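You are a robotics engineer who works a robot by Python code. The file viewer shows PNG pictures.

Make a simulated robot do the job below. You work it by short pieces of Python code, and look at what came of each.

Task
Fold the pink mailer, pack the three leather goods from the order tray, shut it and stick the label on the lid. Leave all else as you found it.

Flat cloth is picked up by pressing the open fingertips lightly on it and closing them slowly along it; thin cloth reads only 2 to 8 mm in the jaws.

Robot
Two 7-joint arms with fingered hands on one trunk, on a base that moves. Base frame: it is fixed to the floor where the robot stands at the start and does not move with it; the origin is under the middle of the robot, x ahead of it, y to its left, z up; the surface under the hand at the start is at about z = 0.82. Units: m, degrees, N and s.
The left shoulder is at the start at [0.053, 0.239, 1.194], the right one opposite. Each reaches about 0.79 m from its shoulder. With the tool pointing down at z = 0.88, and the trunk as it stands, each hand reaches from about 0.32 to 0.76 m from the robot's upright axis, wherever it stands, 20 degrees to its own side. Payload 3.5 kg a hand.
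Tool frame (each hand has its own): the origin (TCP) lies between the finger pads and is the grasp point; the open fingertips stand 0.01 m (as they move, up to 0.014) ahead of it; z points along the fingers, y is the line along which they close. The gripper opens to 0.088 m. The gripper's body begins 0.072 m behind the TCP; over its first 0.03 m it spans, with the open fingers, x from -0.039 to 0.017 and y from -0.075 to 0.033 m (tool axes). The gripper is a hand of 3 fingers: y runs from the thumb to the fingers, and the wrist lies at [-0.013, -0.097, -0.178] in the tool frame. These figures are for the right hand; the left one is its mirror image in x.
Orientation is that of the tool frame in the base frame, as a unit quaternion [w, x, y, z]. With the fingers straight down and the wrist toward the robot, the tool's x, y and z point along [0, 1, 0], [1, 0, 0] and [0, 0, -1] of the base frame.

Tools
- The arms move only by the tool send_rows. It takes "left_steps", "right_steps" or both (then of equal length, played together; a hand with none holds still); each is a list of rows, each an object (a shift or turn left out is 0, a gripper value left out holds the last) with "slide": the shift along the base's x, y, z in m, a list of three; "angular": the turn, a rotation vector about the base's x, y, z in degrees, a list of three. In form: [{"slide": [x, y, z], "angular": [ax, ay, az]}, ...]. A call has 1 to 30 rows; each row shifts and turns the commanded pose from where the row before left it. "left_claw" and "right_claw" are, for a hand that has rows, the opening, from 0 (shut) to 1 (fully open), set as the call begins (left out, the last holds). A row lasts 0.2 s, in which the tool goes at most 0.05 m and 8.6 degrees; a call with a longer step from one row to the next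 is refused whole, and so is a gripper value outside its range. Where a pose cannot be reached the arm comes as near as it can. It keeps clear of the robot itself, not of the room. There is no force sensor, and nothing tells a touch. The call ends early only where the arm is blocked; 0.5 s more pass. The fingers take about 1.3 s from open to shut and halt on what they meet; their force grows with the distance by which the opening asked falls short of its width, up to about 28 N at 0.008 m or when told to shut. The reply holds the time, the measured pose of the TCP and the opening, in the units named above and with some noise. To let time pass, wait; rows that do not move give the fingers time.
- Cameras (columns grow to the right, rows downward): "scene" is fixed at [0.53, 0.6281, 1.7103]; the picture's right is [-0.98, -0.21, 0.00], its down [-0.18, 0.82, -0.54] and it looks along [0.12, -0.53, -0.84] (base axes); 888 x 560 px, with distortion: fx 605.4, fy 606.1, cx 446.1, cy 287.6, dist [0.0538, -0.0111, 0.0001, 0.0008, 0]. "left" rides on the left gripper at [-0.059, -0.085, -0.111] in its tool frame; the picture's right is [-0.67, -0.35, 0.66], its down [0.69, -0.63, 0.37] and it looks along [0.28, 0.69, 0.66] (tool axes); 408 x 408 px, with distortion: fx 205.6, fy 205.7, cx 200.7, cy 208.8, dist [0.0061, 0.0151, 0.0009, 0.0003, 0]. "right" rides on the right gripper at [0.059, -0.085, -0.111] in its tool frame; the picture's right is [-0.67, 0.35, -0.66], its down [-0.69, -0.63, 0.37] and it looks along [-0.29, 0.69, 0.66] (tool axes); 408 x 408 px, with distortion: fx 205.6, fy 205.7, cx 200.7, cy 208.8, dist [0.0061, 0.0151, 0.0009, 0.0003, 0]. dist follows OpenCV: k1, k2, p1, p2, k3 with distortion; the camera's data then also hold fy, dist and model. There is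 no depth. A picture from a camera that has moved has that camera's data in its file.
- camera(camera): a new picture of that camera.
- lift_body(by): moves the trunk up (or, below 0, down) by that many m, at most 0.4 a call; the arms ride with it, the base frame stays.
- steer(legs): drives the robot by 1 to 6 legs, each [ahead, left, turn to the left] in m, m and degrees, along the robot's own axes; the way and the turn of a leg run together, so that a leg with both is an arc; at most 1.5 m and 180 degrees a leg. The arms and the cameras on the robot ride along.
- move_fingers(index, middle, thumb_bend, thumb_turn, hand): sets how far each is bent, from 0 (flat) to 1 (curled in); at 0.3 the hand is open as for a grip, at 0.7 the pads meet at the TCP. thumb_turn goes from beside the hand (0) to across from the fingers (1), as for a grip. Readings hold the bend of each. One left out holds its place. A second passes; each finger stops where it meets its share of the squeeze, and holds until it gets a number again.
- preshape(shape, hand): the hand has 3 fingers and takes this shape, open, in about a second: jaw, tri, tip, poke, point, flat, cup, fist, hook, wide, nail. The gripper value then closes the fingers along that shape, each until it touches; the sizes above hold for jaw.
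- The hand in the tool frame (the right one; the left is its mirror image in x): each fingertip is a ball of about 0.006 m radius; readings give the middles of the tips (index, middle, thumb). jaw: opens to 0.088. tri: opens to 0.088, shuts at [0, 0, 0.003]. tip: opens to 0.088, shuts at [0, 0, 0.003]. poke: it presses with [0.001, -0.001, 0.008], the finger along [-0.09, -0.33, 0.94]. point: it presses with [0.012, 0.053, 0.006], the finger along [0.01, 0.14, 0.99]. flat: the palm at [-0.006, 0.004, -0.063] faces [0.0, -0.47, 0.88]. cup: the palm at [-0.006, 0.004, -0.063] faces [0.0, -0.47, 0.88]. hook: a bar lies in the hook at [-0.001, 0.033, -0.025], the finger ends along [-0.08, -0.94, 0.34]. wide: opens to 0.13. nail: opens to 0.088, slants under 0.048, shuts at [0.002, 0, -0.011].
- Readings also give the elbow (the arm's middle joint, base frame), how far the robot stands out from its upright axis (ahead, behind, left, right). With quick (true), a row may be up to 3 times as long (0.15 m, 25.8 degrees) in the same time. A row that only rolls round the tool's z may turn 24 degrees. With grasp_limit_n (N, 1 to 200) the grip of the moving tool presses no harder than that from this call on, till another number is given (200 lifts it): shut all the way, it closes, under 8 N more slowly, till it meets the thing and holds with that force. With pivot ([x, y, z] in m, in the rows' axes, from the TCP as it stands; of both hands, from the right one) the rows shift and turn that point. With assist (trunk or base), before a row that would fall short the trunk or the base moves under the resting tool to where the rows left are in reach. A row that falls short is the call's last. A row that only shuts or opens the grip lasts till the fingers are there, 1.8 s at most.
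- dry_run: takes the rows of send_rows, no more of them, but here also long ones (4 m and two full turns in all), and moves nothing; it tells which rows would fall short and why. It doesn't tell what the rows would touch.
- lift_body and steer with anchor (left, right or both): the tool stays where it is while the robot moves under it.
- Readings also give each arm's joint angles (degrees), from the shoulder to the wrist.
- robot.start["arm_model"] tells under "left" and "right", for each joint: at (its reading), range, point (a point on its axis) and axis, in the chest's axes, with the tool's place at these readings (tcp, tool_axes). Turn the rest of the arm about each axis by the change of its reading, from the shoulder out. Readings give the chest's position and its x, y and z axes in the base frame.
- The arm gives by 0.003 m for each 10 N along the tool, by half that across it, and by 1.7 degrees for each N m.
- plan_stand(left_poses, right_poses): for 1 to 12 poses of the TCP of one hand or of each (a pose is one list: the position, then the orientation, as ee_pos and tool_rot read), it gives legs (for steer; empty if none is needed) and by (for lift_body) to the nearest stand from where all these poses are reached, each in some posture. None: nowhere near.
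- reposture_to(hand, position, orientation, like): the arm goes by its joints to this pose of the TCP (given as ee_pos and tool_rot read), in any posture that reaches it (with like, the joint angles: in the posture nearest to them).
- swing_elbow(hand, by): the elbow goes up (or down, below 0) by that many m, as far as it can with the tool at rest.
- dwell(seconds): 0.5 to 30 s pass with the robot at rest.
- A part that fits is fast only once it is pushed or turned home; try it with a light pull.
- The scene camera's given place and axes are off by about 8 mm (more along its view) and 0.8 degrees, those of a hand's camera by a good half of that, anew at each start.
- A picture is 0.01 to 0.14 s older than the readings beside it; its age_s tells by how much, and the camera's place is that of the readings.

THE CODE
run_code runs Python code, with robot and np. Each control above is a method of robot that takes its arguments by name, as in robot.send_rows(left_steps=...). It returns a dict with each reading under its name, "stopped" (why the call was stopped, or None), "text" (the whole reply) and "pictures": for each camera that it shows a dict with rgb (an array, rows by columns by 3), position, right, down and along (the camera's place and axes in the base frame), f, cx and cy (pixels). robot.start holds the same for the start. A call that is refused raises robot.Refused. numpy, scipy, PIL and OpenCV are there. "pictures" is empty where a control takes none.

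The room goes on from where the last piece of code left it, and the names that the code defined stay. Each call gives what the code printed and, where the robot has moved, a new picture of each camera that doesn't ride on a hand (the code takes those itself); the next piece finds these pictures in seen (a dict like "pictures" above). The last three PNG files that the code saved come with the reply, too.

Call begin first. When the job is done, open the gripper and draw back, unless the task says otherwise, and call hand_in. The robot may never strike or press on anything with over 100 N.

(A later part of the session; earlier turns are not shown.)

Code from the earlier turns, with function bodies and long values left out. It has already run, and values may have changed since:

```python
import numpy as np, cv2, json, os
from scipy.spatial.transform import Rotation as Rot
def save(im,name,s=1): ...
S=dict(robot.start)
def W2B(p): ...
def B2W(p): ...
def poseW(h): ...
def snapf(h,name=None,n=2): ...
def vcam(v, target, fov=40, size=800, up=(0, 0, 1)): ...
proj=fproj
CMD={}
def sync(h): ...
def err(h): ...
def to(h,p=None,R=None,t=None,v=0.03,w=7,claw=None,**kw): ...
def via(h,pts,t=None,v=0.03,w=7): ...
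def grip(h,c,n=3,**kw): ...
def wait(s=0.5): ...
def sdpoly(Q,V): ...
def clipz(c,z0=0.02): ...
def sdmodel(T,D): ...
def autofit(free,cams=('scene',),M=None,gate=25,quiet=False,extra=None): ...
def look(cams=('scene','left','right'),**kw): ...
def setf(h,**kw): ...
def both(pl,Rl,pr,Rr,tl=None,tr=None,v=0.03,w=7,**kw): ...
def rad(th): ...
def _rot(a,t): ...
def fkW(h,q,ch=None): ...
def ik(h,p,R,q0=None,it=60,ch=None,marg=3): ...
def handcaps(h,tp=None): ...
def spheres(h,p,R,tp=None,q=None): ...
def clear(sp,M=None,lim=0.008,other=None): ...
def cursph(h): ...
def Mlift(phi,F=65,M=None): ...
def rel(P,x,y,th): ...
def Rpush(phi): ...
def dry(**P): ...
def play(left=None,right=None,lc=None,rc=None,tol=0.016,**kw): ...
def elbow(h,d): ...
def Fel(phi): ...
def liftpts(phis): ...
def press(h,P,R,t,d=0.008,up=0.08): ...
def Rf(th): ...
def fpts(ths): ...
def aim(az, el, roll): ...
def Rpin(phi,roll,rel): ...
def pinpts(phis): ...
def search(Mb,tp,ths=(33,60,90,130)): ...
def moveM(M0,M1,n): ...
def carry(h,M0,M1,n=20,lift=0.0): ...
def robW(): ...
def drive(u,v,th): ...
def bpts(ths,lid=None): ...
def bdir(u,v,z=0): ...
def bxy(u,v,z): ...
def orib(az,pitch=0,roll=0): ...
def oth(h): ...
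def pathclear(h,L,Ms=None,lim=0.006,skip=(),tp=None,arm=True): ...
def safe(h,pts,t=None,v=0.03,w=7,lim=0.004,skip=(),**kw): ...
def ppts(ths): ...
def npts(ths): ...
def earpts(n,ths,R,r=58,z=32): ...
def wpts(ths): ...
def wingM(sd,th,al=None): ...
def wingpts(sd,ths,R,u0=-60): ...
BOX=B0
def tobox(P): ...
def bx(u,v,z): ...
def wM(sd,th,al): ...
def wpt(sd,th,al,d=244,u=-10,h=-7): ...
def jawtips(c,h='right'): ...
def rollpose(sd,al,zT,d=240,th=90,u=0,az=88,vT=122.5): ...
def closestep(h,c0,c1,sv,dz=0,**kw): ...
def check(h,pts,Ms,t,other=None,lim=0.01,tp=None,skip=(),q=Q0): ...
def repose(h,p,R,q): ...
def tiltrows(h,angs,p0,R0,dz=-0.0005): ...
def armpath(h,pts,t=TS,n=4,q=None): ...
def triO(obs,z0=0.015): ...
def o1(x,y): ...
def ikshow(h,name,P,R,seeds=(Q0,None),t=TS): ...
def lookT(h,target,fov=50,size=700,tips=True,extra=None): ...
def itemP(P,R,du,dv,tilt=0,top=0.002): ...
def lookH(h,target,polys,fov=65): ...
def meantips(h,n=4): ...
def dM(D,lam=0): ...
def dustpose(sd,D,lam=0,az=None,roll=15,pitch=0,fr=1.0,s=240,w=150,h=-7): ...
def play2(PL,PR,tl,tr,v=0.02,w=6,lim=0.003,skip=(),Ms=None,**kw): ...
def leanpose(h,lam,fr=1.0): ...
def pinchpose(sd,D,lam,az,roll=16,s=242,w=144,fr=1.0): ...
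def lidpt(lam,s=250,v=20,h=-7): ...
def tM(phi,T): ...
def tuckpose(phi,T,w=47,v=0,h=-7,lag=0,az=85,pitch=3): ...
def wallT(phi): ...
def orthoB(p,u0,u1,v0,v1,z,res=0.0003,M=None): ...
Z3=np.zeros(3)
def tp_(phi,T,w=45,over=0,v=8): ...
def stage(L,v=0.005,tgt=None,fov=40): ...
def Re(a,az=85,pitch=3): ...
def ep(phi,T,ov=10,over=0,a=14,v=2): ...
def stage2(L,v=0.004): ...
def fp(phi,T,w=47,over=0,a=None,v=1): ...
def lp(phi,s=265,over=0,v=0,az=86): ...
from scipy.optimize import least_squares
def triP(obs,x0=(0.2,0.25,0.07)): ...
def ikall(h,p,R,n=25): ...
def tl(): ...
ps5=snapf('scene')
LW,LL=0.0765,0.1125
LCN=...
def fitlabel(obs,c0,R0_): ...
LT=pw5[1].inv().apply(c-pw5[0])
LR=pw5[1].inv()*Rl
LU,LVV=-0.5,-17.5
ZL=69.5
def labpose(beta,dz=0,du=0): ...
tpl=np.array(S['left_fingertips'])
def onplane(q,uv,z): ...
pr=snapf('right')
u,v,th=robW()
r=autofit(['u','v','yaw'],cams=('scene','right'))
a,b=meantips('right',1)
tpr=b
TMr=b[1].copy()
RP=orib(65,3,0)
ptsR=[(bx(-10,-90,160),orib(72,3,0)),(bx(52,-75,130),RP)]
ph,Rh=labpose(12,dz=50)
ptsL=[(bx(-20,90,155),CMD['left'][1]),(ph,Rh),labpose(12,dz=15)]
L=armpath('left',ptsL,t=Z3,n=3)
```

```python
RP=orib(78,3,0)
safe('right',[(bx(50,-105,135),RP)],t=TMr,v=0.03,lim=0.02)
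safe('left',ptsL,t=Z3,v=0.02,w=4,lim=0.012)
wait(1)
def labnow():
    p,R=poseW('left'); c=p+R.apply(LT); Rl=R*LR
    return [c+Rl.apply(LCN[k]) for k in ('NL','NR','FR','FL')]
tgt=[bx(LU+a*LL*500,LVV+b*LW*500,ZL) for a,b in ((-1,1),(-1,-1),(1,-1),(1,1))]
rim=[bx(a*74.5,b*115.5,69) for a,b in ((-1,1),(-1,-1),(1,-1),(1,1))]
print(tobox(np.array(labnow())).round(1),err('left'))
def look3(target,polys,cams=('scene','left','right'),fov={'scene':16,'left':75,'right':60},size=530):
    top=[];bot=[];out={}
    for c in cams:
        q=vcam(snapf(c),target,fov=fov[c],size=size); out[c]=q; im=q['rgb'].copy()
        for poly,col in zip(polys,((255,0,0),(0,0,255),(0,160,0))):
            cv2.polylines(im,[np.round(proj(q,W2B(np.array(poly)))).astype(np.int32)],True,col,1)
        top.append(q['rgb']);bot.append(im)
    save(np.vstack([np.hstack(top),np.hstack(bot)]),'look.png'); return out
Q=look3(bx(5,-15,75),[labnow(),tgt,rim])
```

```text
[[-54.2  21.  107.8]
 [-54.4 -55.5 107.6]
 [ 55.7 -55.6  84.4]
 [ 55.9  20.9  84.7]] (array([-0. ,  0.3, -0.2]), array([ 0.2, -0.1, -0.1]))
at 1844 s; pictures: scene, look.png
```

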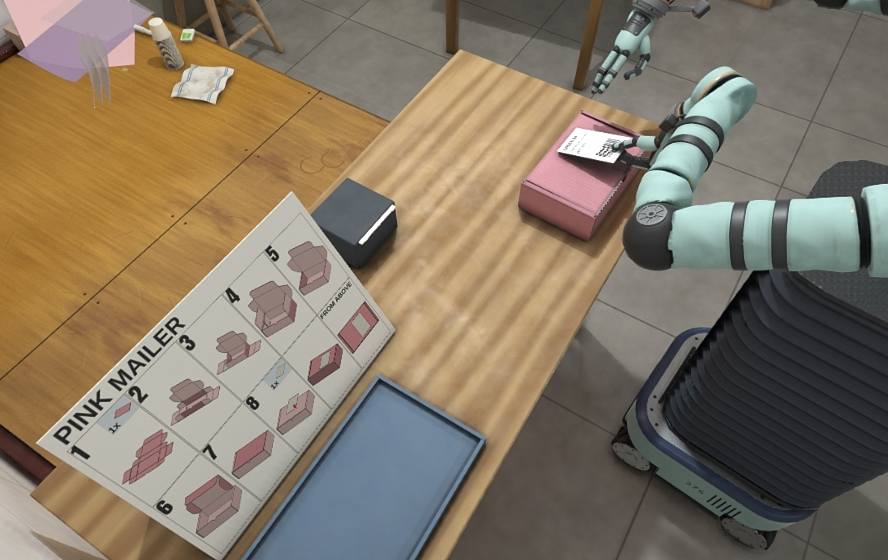

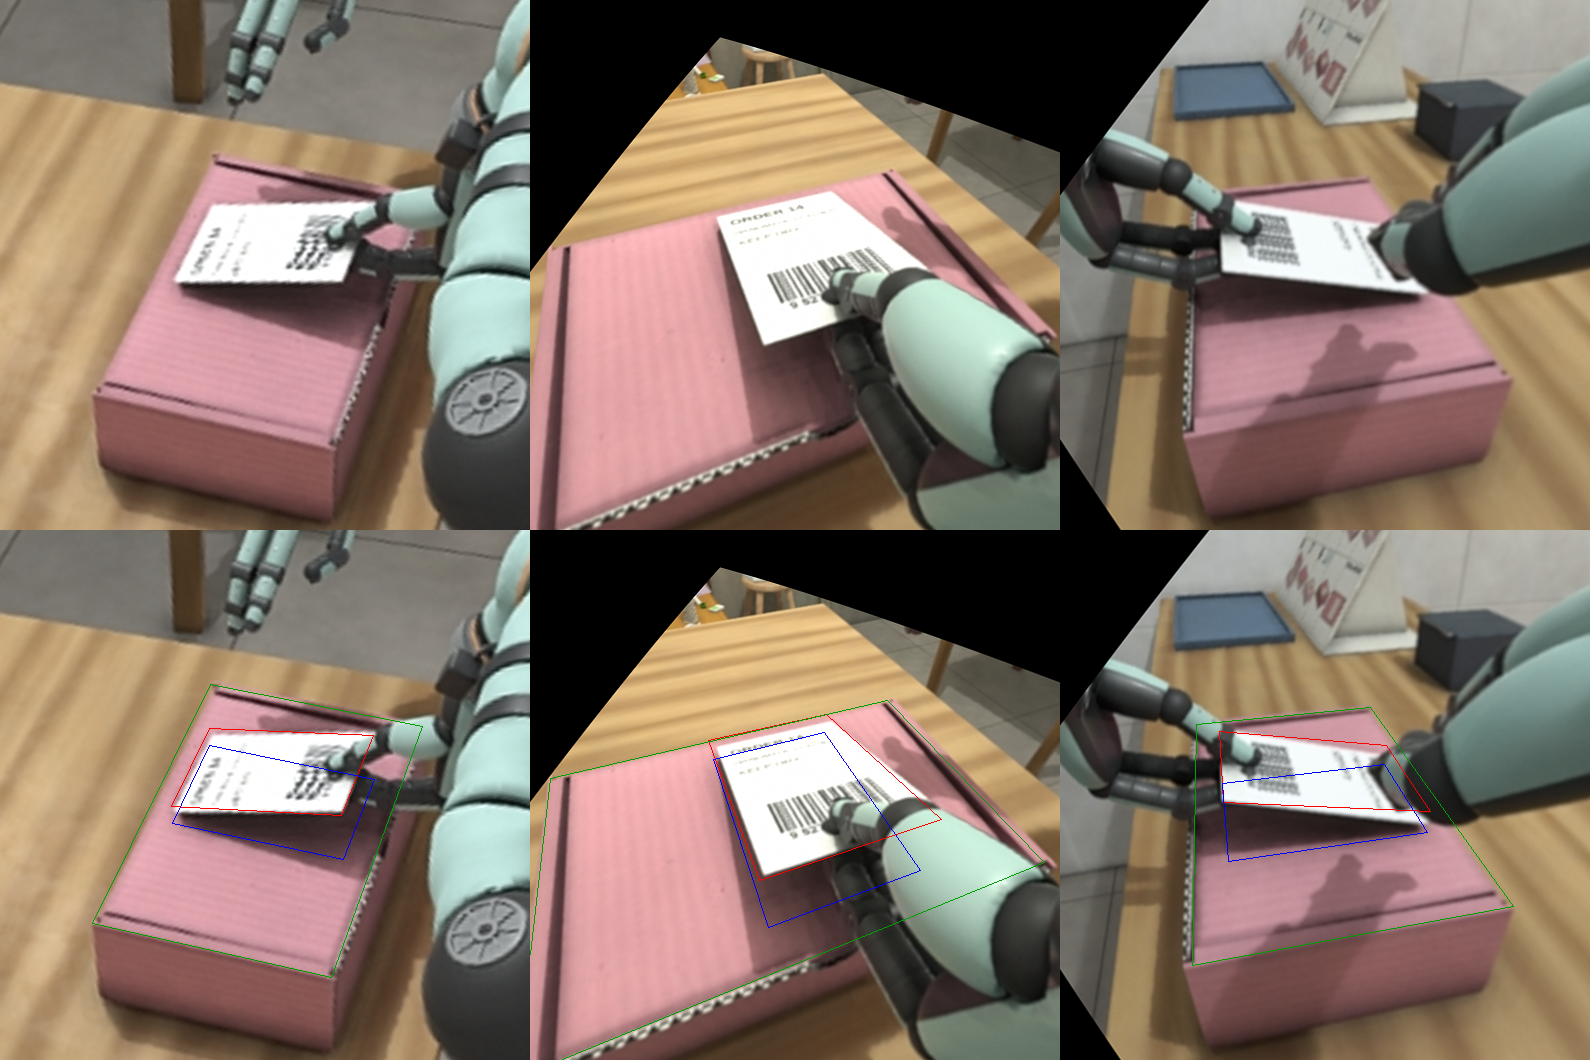

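```python
qs_,ql_,qr_=Q['scene'],Q['left'],Q['right']
obs=[(qs_,'FL',(176,282)),(qs_,'FR',(212,204)),(qs_,'NL',(346,283)),(ql_,'FL',(187,216)),(ql_,'FR',(302,192)),(ql_,'NL',(234,346)),(qr_,'NL',(161,201)),(qr_,'NR',(162,275)),(qr_,'FR',(363,294))]
p,R=poseW('left')
c,Rl,e=fitlabel(obs,p+R.apply(LT),R*LR)
print(tobox(c).round(1),Rl.as_euler('ZYX',degrees=True).round(1),e)
print([tobox(c+Rl.apply(LCN[k])).round(1) for k in LCN])
for nm,o in (('back-left',[(qs_,(94,392)),(ql_,(20,249)),(qr_,(309,179))]),('back-right',[(qs_,(214,155)),(ql_,(362,170)),(qr_,(451,375))]),('front-left',[(qs_,(333,447)),(qr_,(135,190))])):
    X,e=triP(o,x0=bx(0,0,69)); print(nm,tobox(X).round(1),e)
```

```text
[ -0.6 -19.8  93.1] [ 5.6 15.2  0.6] [-0.4 -1.5  1.4 -0.3 -2.3 -0.7 -0.8  1.5 -0.8  0.6  0.2  0.8 -1.6  0.2 -0.4 -0.   2.  -0. ]
[array([-54.3,  19. , 108.3]), array([-55.3, -57.5, 107.5]), array([ 53.2, -58.6,  77.9]), array([54.2, 17.9, 78.7])]
back-left [ 73.5 115.2  68.8] [-0.1  0.5  0.7  0.4  0.1 -1.2]
back-right [  71.9 -116.7   70.2] [ 0.3 -1.5 -1.5 -0.1 -0.7  0.9]
front-left [-75.7 117.4  71.4] [-0.6 -0.1 -0.6  0.2]
at 1844 s; pictures: none, as the robot has not moved
```

```python
LT=R.inv().apply(c-p); LR=R.inv()*Rl; LU=-1.0
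for beta in (13,14,15):
    P_,R_=labpose(beta,dz=-0.5); print(beta,tobox(P_).round(1)); check('left',[(P_,R_)],[BOX],Z3,tp=tpl,lim=0.007,q=np.array(S['left_joint angles']))
play(left=via('left',[labpose(14,dz=6),labpose(14,dz=-0.5)],t=Z3,v=0.002,w=1))
wait(0.5)
print(tobox(np.array(labnow())).round(1),err('left'))
Q=look3(bx(5,-15,75),[labnow(),tgt,rim],fov={'scene':12,'left':60,'right':45})
```

```text
13 [-42.9 -16.6  94.5]
[-0.049 -0.135  0.094] [  60.   32.  -67.  111.   69. -118.  -55.] 0.0 {('middle2', 'F'): 6.3, ('index1', 'F'): 6.0, ('middle1', 'F'): 5.3, ('index1', 'lid'): 6.7, ('middle1', 'lid'): 6.2, ('index1', 'T'): 6.7, ('middle1', 'T'): 6.2}
14 [-42.5 -16.6  96.2]
[-0.049 -0.135  0.096] [  60.   32.  -67.  110.   71. -118.  -56.] 0.0 {}
15 [-42.  -16.6  97.9]
[-0.048 -0.135  0.098] [  61.   32.  -66.  110.   72. -119.  -56.] 0.0 {}
[[-53.6  19.8  96. ]
 [-53.8 -56.7  95.9]
 [ 55.3 -57.   68.5]
 [ 55.5  19.5  68.6]] (array([ 0.3, -0.9, -0.3]), array([ 0.1,  0.1, -0.2]))
at 1847 s; pictures: scene, look.png
```

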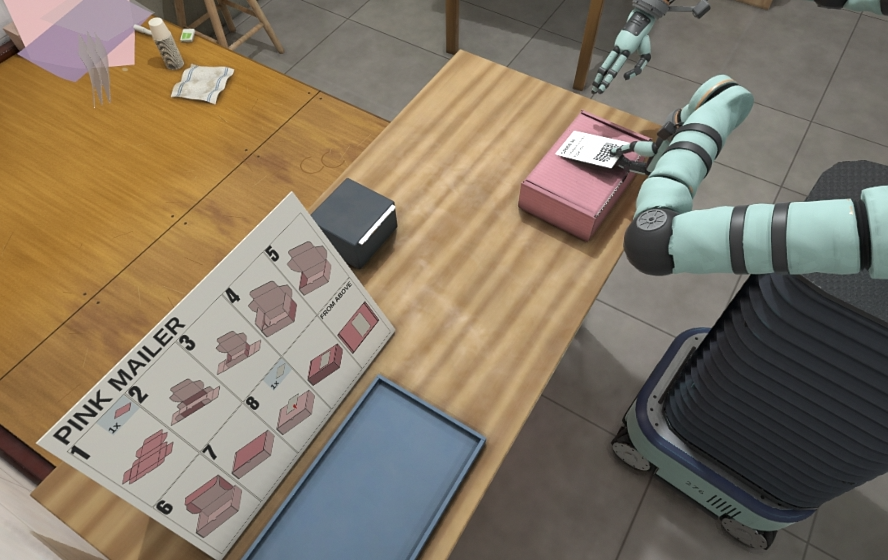

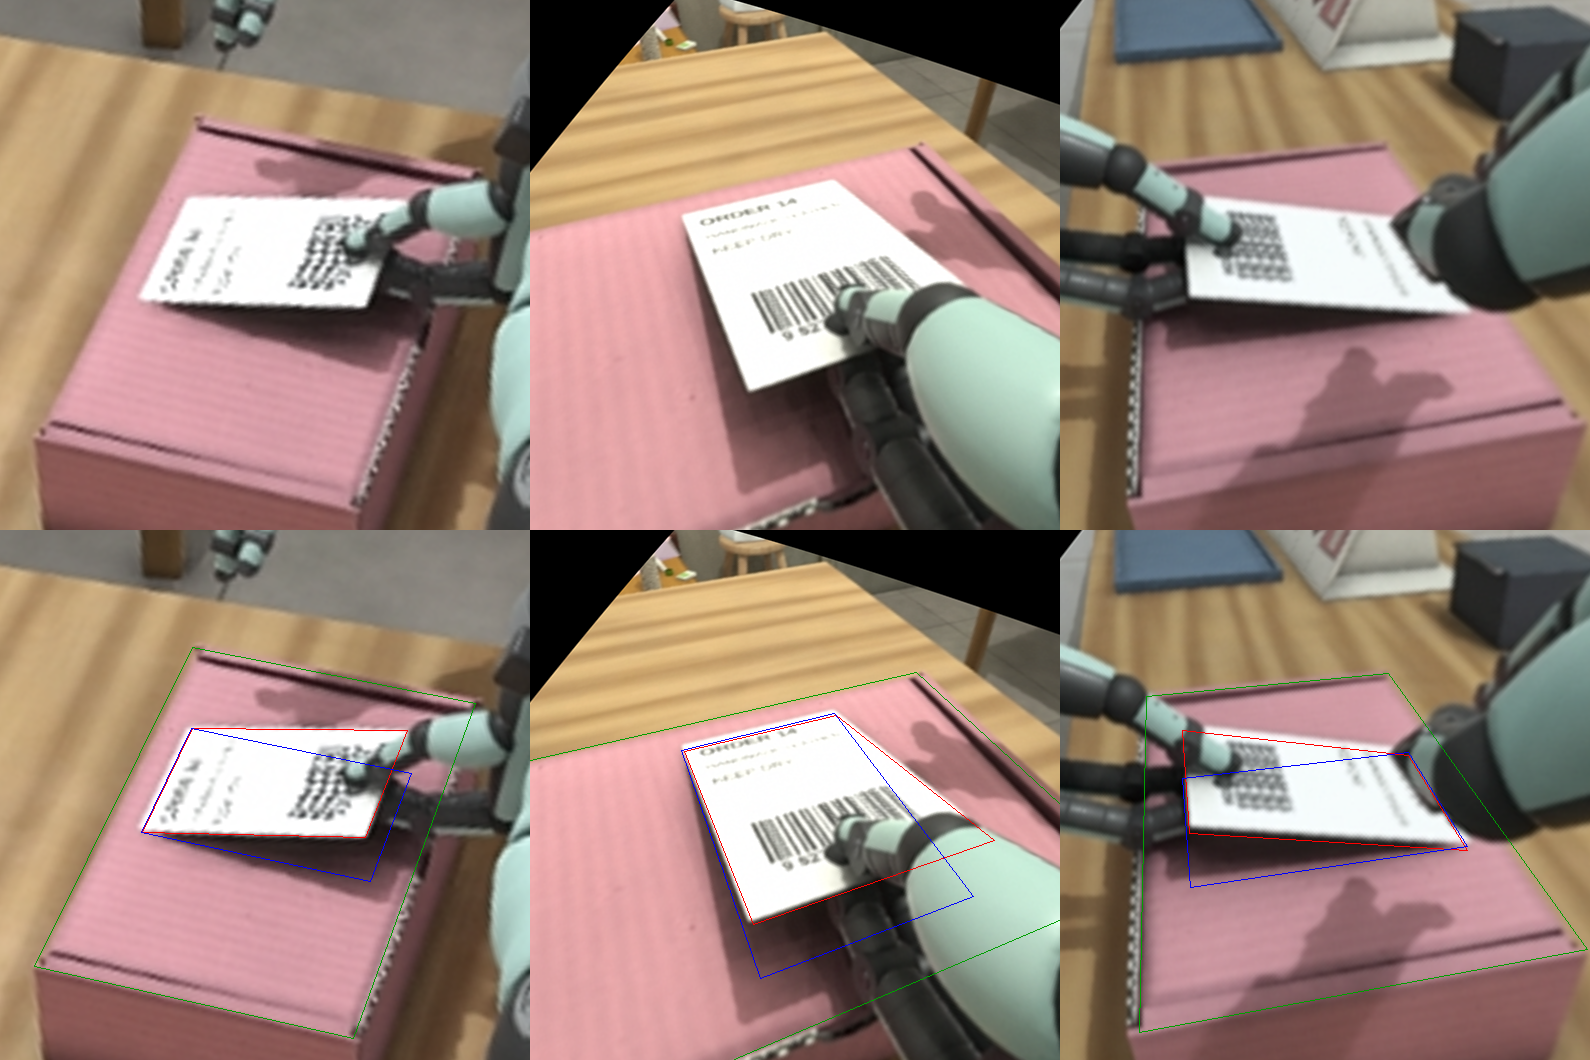

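```python
P_,R_=labpose(14,dz=-0.5); P2,_=labpose(12.3,dz=-0.5)
play(left=via('left',[(P2,Rot.from_rotvec(bdir(0,1,0)*np.radians(-0.8))*R_)],t=Z3,v=0.002,w=1))
print(clear(cursph('left'),BOX,0.008))
check('right',[(bx(45,-17.5,76),RP)],[BOX],TMr,tp=tpr,lim=0.04,other=cursph('left'))
safe('right',[(bx(47,-60,115),RP),(bx(45,-17.5,98),RP),(bx(45,-17.5,86),RP)],t=TMr,v=0.015,lim=0.005)
for z in (80,77,74.5):
    to('right',bx(45,-17.5,z),RP,t=TMr,v=0.003)
    a,b=meantips('right',1); print(z,tobox(a)[1].round(1),(b[1]*1000).round(1),err('right'))
Q=look3(bx(5,-15,75),[labnow(),tgt,rim],fov={'scene':12,'left':60,'right':60})
```

```text
{('index2', 'F'): 7.3, ('index1', 'F'): 6.3, ('middle1', 'F'): 7.4, ('index1', 'lid'): 7.5, ('index1', 'T'): 7.5}
[ 0.022 -0.19   0.073] [ 63.  19. -43.  61. 101. -77. -24.] 0.0 {('middle2', 'B'): 21.3, ('middle1', 'lid'): 29.3, ('middle2', 'lid'): 0.5, ('thumb1', 'lid'): 34.1, ('thumb2', 'lid'): 34.9, ('index2', 'lid'): 16.1, ('thumb2', 'otherarm'): 31.8, ('thumb1', 'otherarm'): 37.3}
80 [ 45.5 -18.1  80.1] [-9.5 64.4  0.7] (array([ 0.7, -0.5, -0. ]), array([0.2, 0.2, 0.1]))
77 [ 44.3 -14.2  80.5] [-8.2 66.3 -1.9] (array([0. , 1.3, 0.6]), array([ 0.1, -0.1, -0. ]))
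74.5 [ 43.  -12.   79.2] [-5.8 68.5 -2.9] (array([0.5, 1.1, 0.6]), array([ 0.3, -0.1, -0.1]))
at 1855 s; pictures: scene, look.png
```

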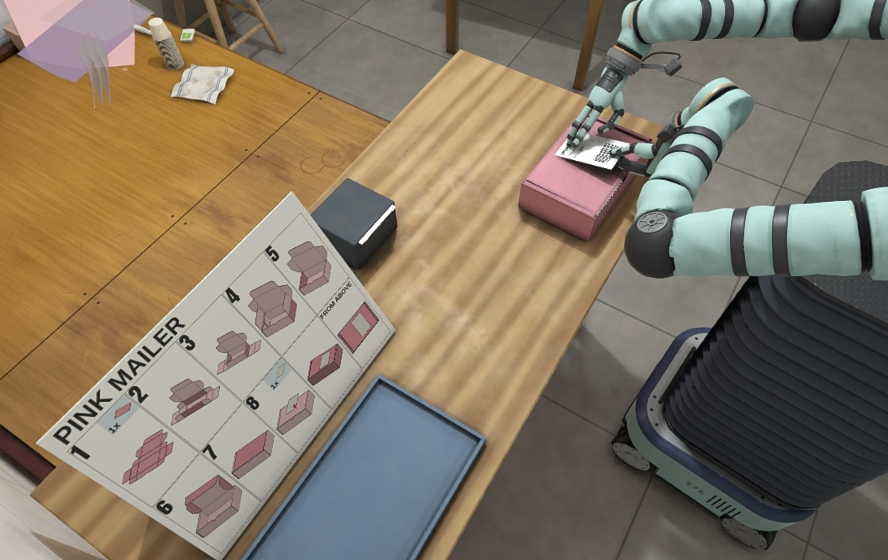

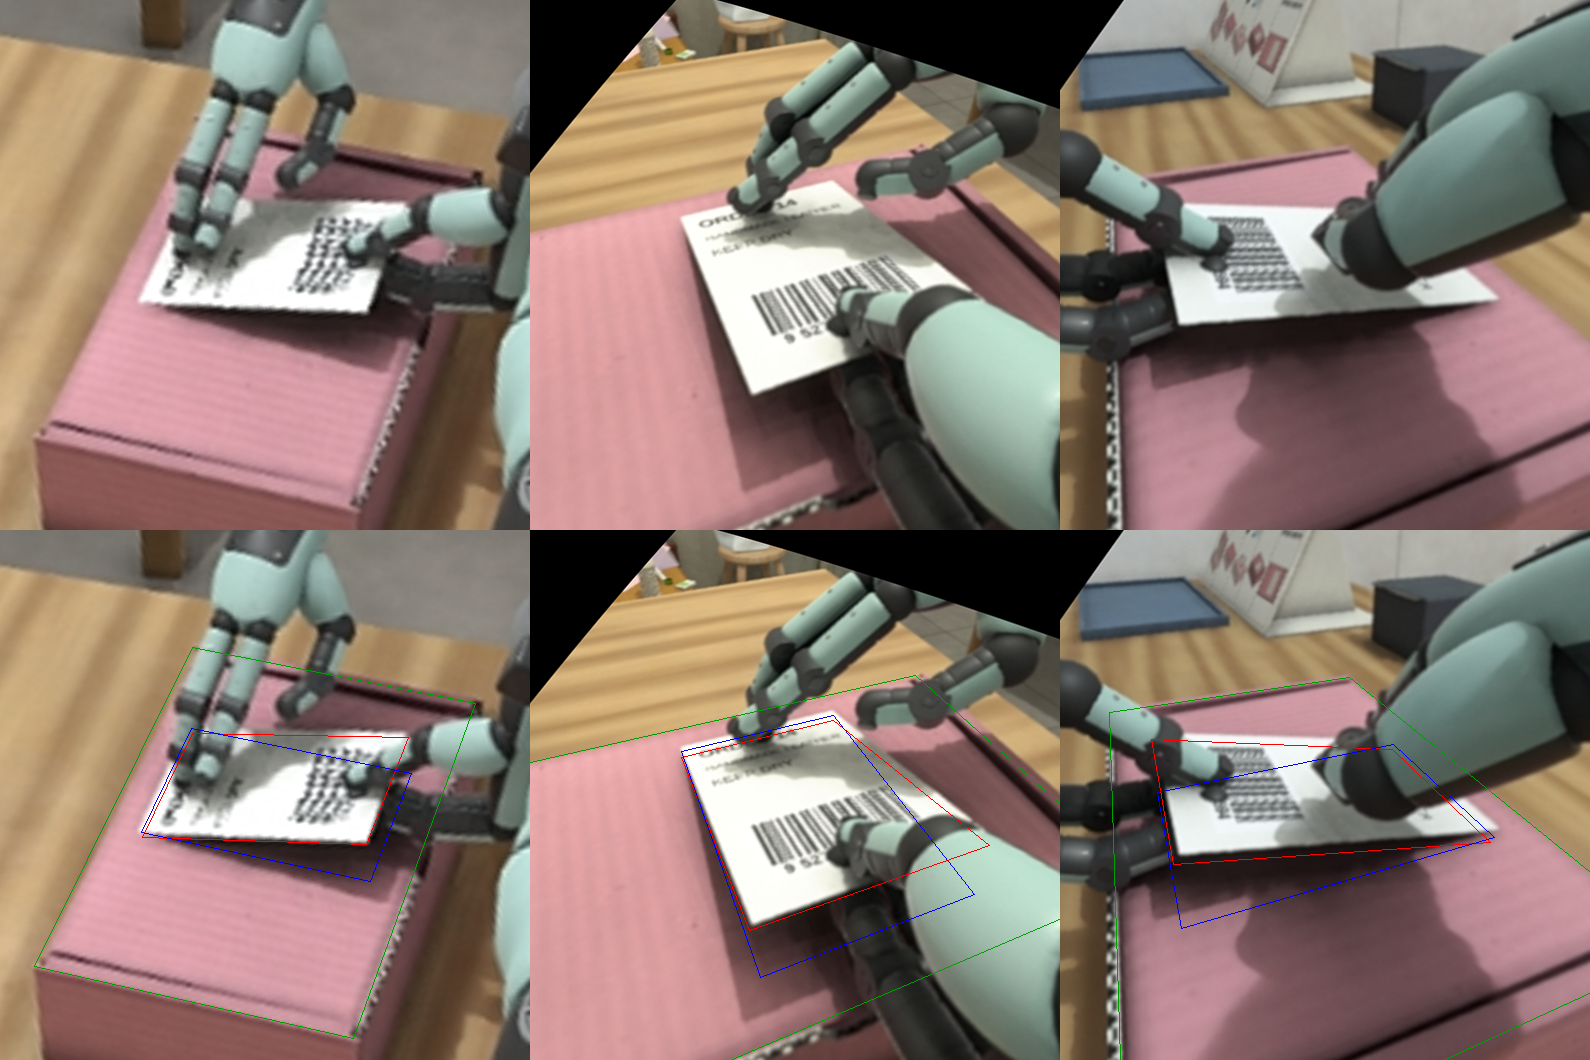

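```python
p,R=CMD['left']
play(left=[(p+[0,0,0.001],R),(p+[0,0,0.002],R),(p+[0,0,0.002],R),(p+[0,0,0.002],R),(p+[0,0,0.002],R)],lc=0.06)
print(S['left_fingertips'],clear(cursph('left'),BOX,0.008),err('left'))
pr_,Rr_=CMD['right']
LL_=via('left',[(p+[0,0,0.002]+bdir(-0.024,0,0),R)],t=Z3,v=0.002)
LR_=[(pr_-np.array([0,0,0.002])*min(1,(i+1)/6),Rr_) for i in range(len(LL_))]
play(left=LL_,right=LR_)
a,b=meantips('right',1); print(tobox(a)[1].round(1),(b[1]*1000).round(1),err('right'),err('left'))
Q=look3(bx(0,-15,72),[tgt,rim],fov={'scene':12,'left':60,'right':60})
```

```text
[[-0.0049, 0.005, 0.0035], [0.0091, 0.0047, 0.0005], [0.0008, -0.0078, 0.0022]] {('middle2', 'F'): 4.5, ('index1', 'F'): 7.9, ('middle1', 'F'): 3.5, ('middle2', 'lid'): 5.5, ('middle1', 'lid'): 4.5, ('middle2', 'T'): 5.5, ('middle1', 'T'): 4.5} (array([1.4, 0.5, 2.2]), array([-0.2,  0.2, -0.1]))
[ 44.7 -16.7  74. ] [-10.2  62.8   2.2] (array([-0.6,  2.2,  2.3]), array([ 0.7, -0.4,  0.3])) (array([-0.5, -0.6, -0.1]), array([-0.1,  0.2, -0.1]))
at 1860 s; pictures: scene, look.png
```

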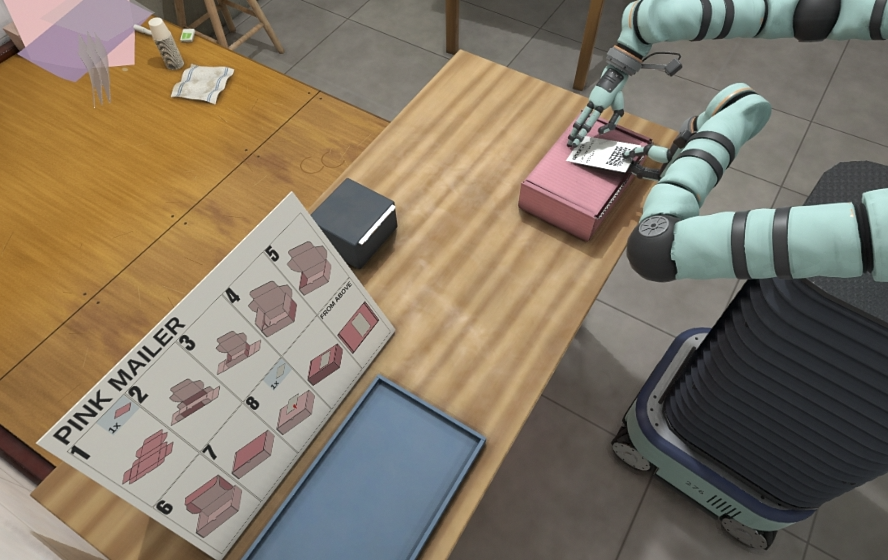

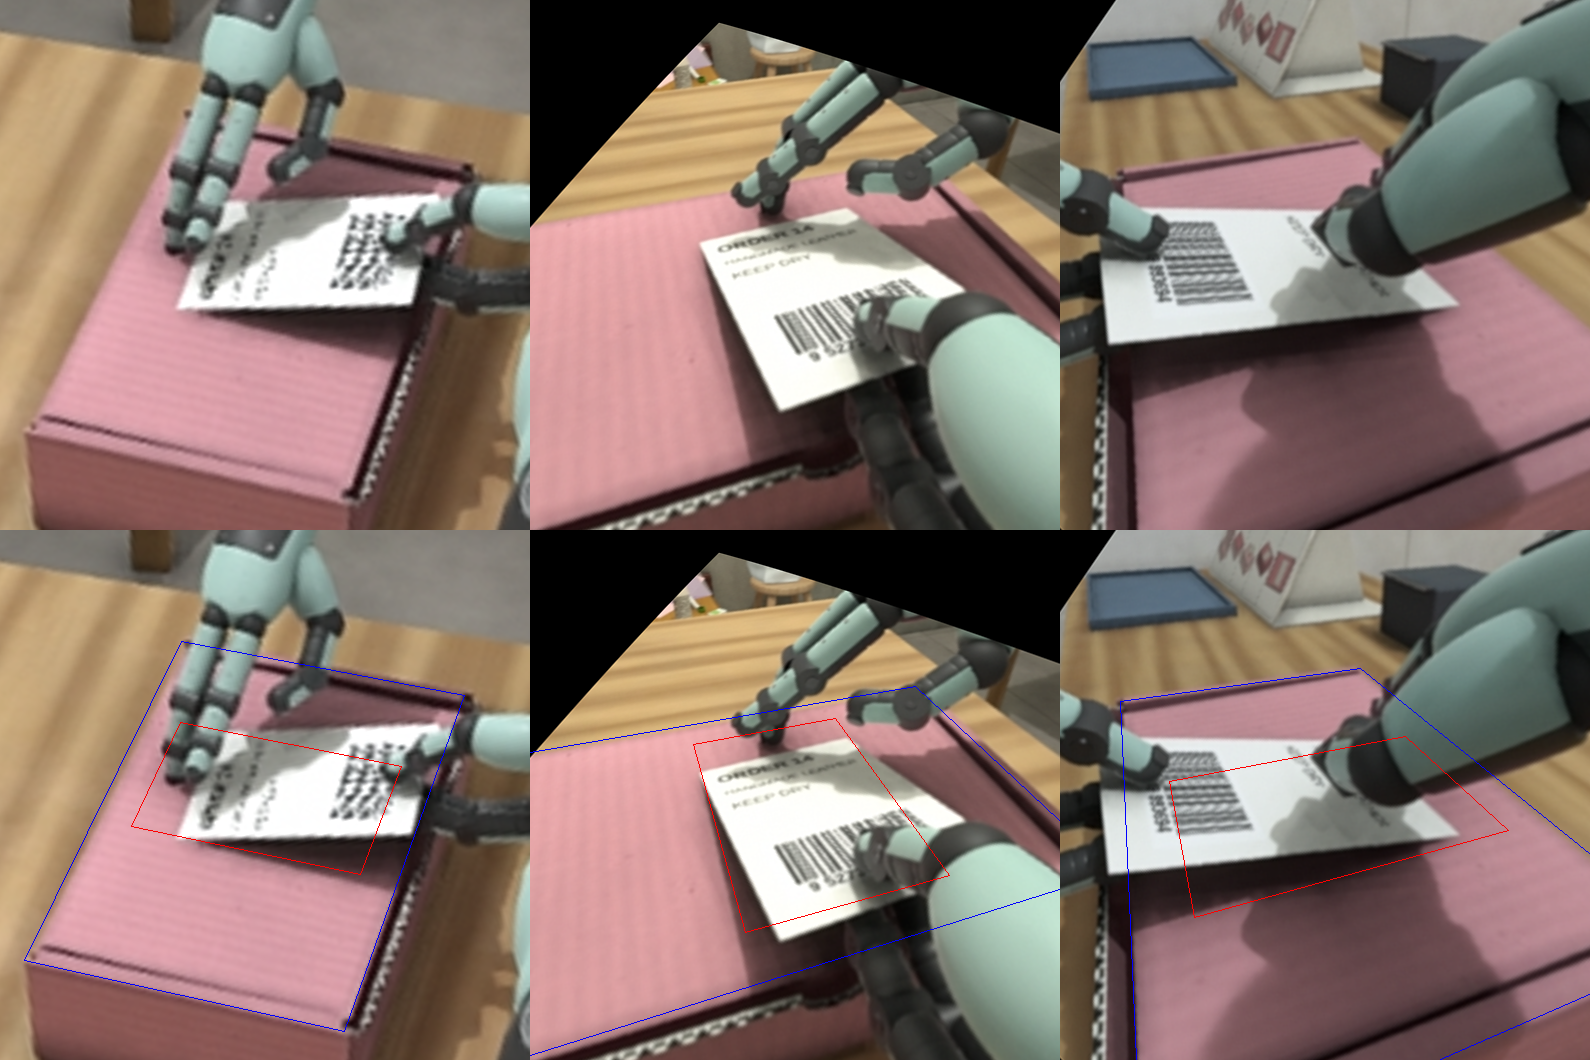

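```python
print(S['left_fingertips'],S['left_gripper_width'])
to('right',bx(47,-17.5,90),RP,t=TMr,v=0.004)
safe('right',[(bx(50,-60,115),RP),(bx(50,-105,135),RP)],t=TMr,v=0.02,lim=0.003)
wait(1)
print(S['left_fingertips'],S['left_gripper_width'])
Q=look3(bx(-20,-15,72),[tgt,rim],fov={'scene':12,'left':70,'right':50})
```

```text
[[-0.0049, 0.005, 0.0035], [0.0112, 0.0091, 0.0022], [0.0008, -0.0078, 0.0022]] 0.0053
[[-0.005, 0.0075, 0.0038], [0.0093, 0.0083, 0.0027], [0.0014, -0.0096, 0.003]] 0.0039
at 1865 s; pictures: scene, look.png
```

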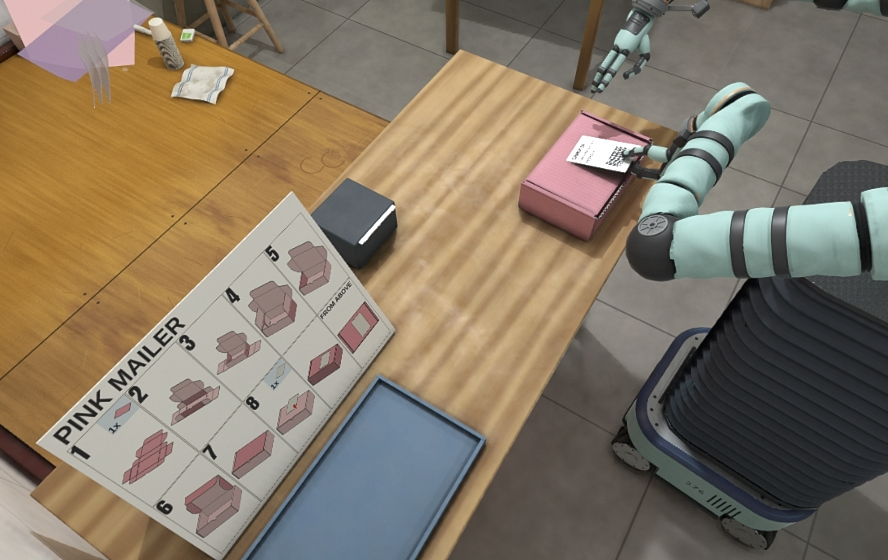

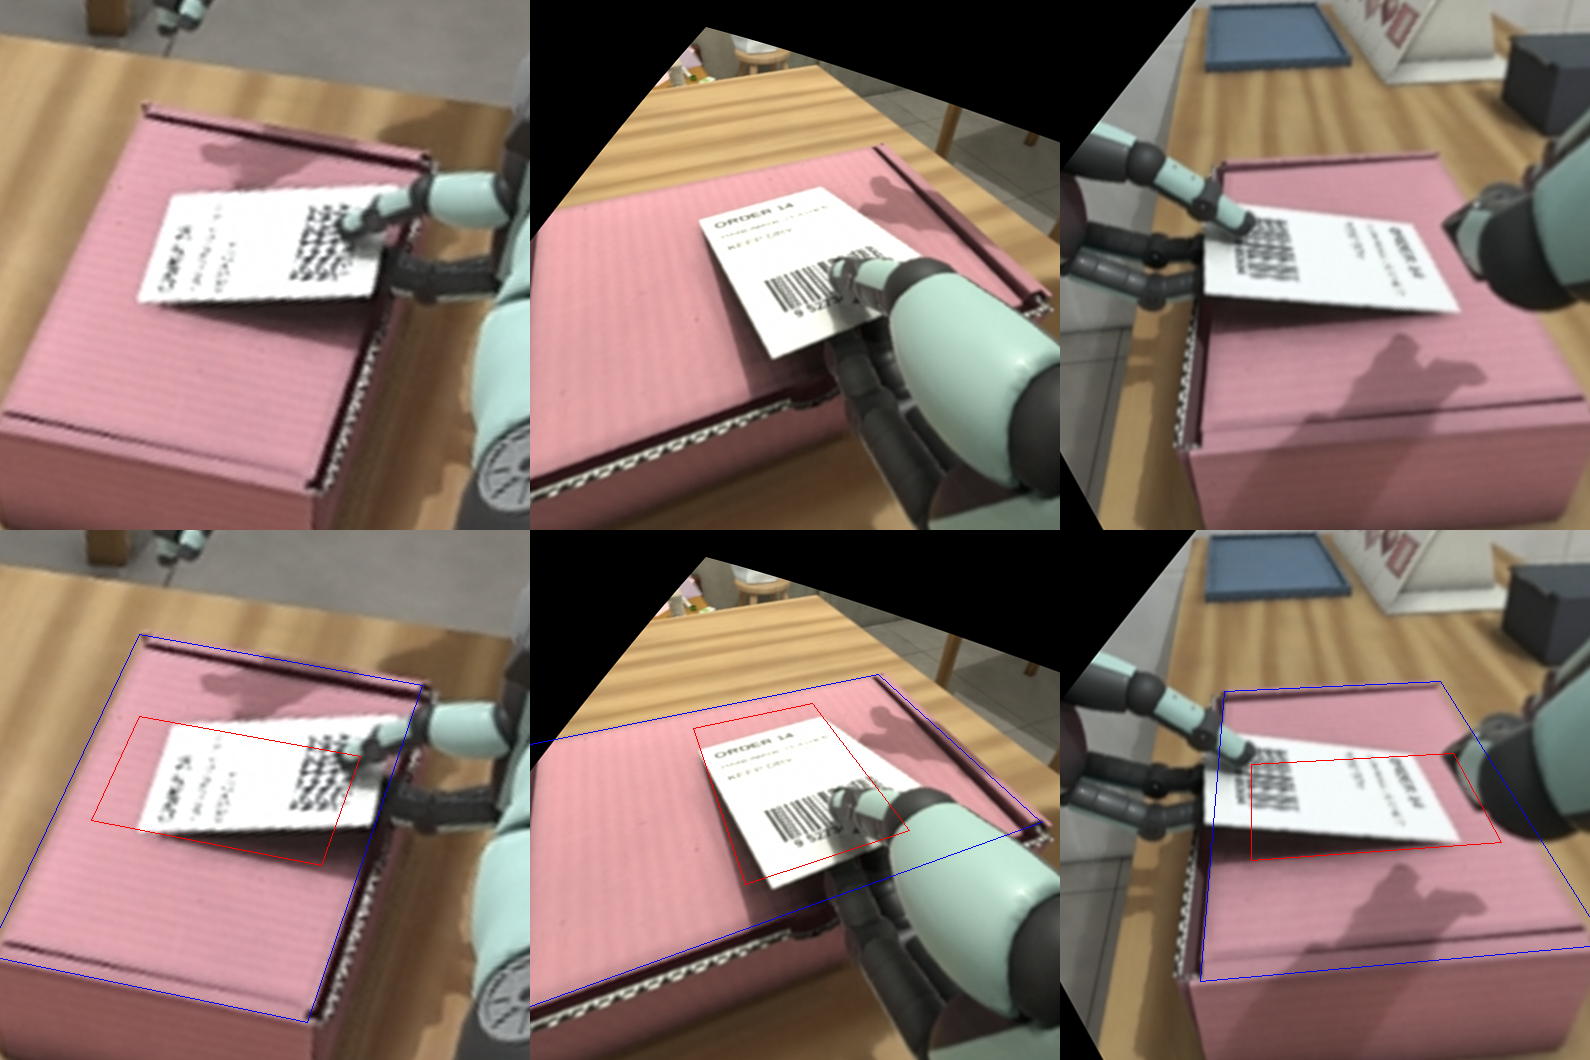

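```python
p,R=CMD['left']
grip('left',0.0,n=6); print(S['left_fingertips'])
play(left=via('left',[(p+[0,0,0.012],R),(p+[0,0,0.03]+bdir(0.01,0,0),R)],t=Z3,v=0.003))
wait(1)
Q=look3(bx(-40,-15,72),[tgt,rim],fov={'scene':12,'left':70,'right':50})
```

```text
[[-0.0042, 0.0036, 0.0027], [0.0122, 0.0035, 0.0029], [0.0011, -0.0025, 0.0023]]
at 1870 s; pictures: scene, look.png
```

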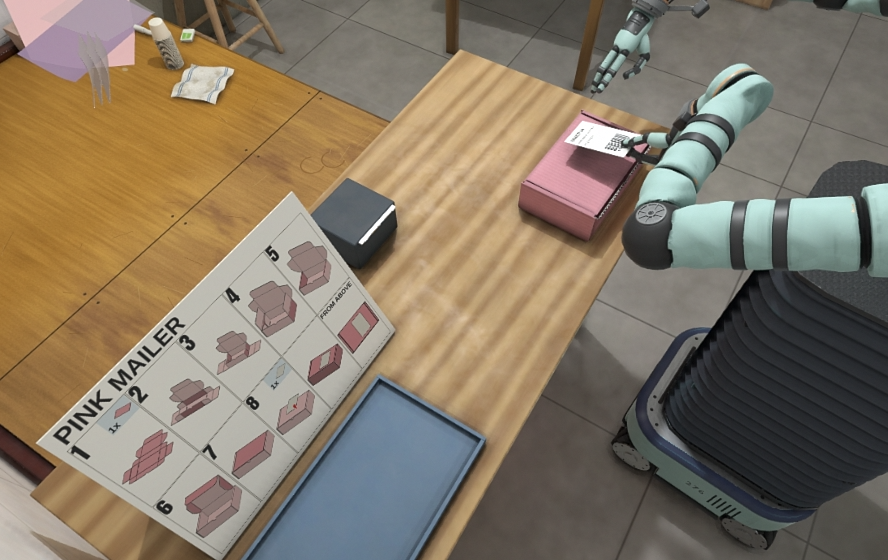

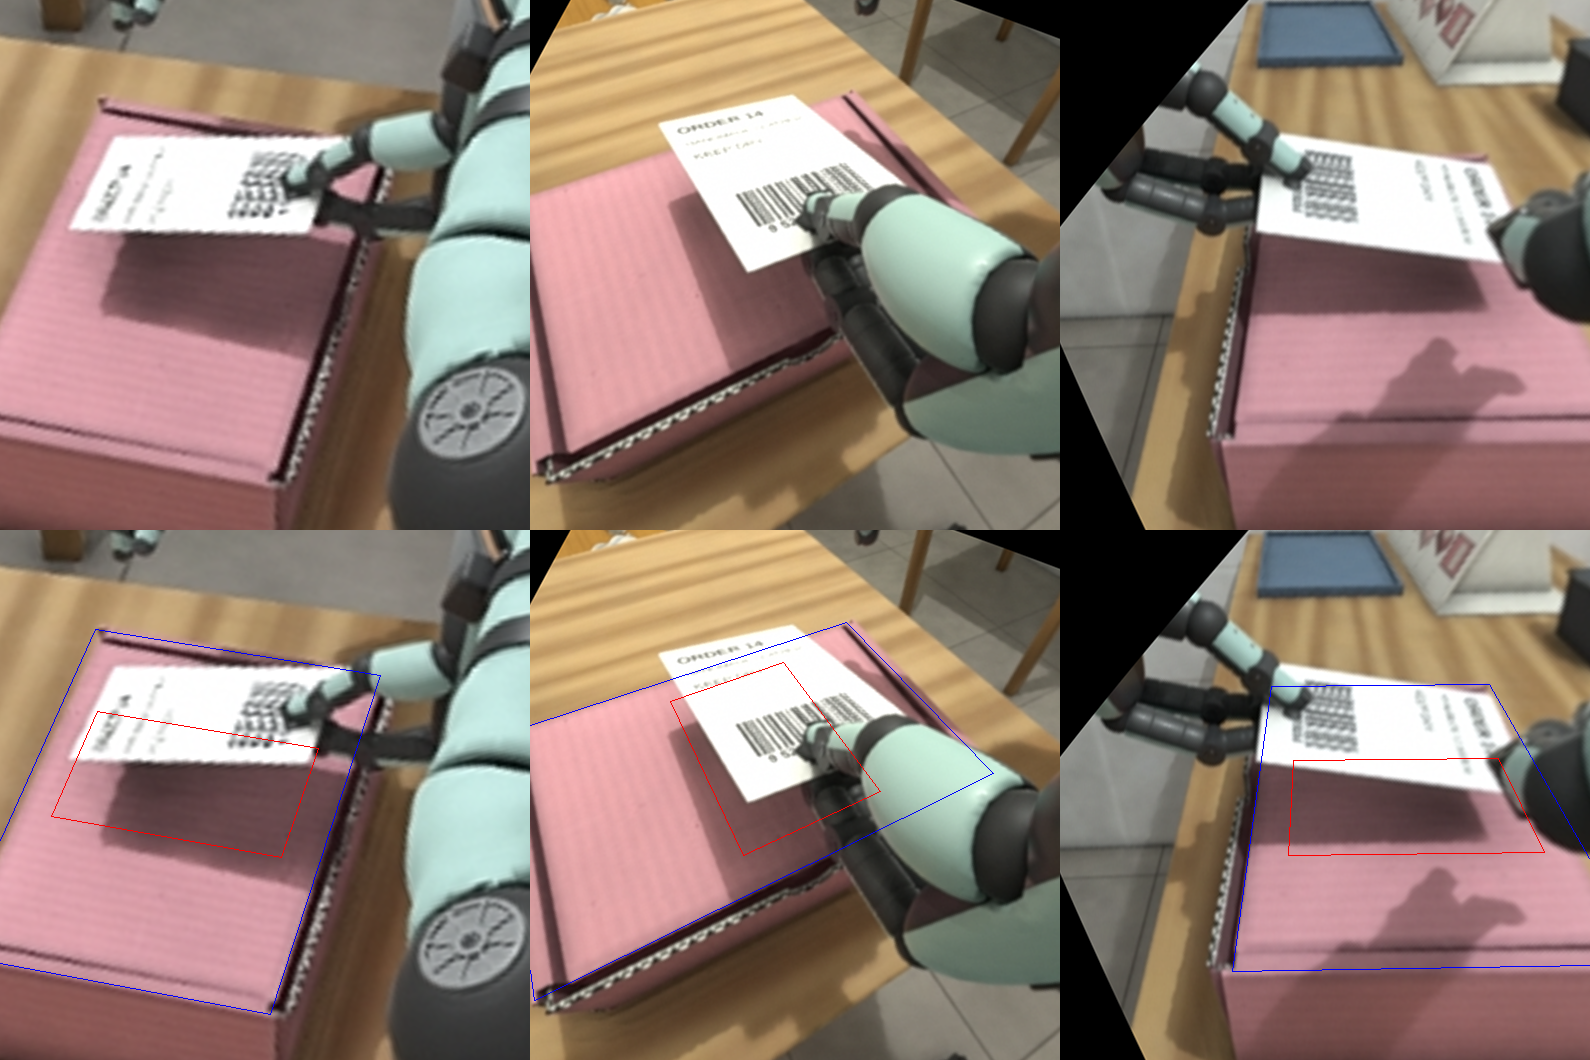

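```python
p,R=CMD['left']
safe('left',[(p+[0,0,0.03]+bdir(0.0,0.06,0),R)],t=Z3,v=0.015,lim=0.01)
Rv=orib(88,35,0)
pts=[(bx(0,-140,130),orib(84,15,0)),(bx(-5,-175,75),Rv)]
L=armpath('right',pts,t=TMr,n=3); print(pathclear('right',L,lim=0.025))
safe('right',pts,t=TMr,v=0.025,lim=0.015)
look(cams=('scene','right'),target=bx(-45,-100,40))
r=autofit(['u','v','yaw','F','B'],cams=('scene','right'))
```

```text
0 [ 0.024 -0.29   0.126] [ 61.  37. -41.  73. 117. -82. -27.] 0.0 el [-0.21 -0.57  0.26] wr [ 0.03 -0.41  0.29]
3 [-0.002 -0.325  0.089] [ 48.  38. -32.  72. 130. -83. -48.] 0.0 el [-0.25 -0.59  0.21] wr [ 0.02 -0.48  0.22]
5 [ 0.    -0.342  0.039] [ 46.  30. -26.  50. 145. -95. -67.] 0.0 el [-0.25 -0.56  0.19] wr [ 0.03 -0.52  0.13]
every row is in reach
right fingertips at the last pose, as now bent (base frame): [[0.368, -0.38, 0.914], [0.384, -0.389, 0.895], [0.329, -0.416, 0.907]]
{}
{'u': -0.0106, 'v': -0.1141, 'yaw': 5.9, 'F': 89.0, 'B': 89.8} sig [  0.3   0.7   0.2 199.    0.4] n 112 med 0.21 in2mm 0.89
at 1873 s; pictures: scene, look.png
```

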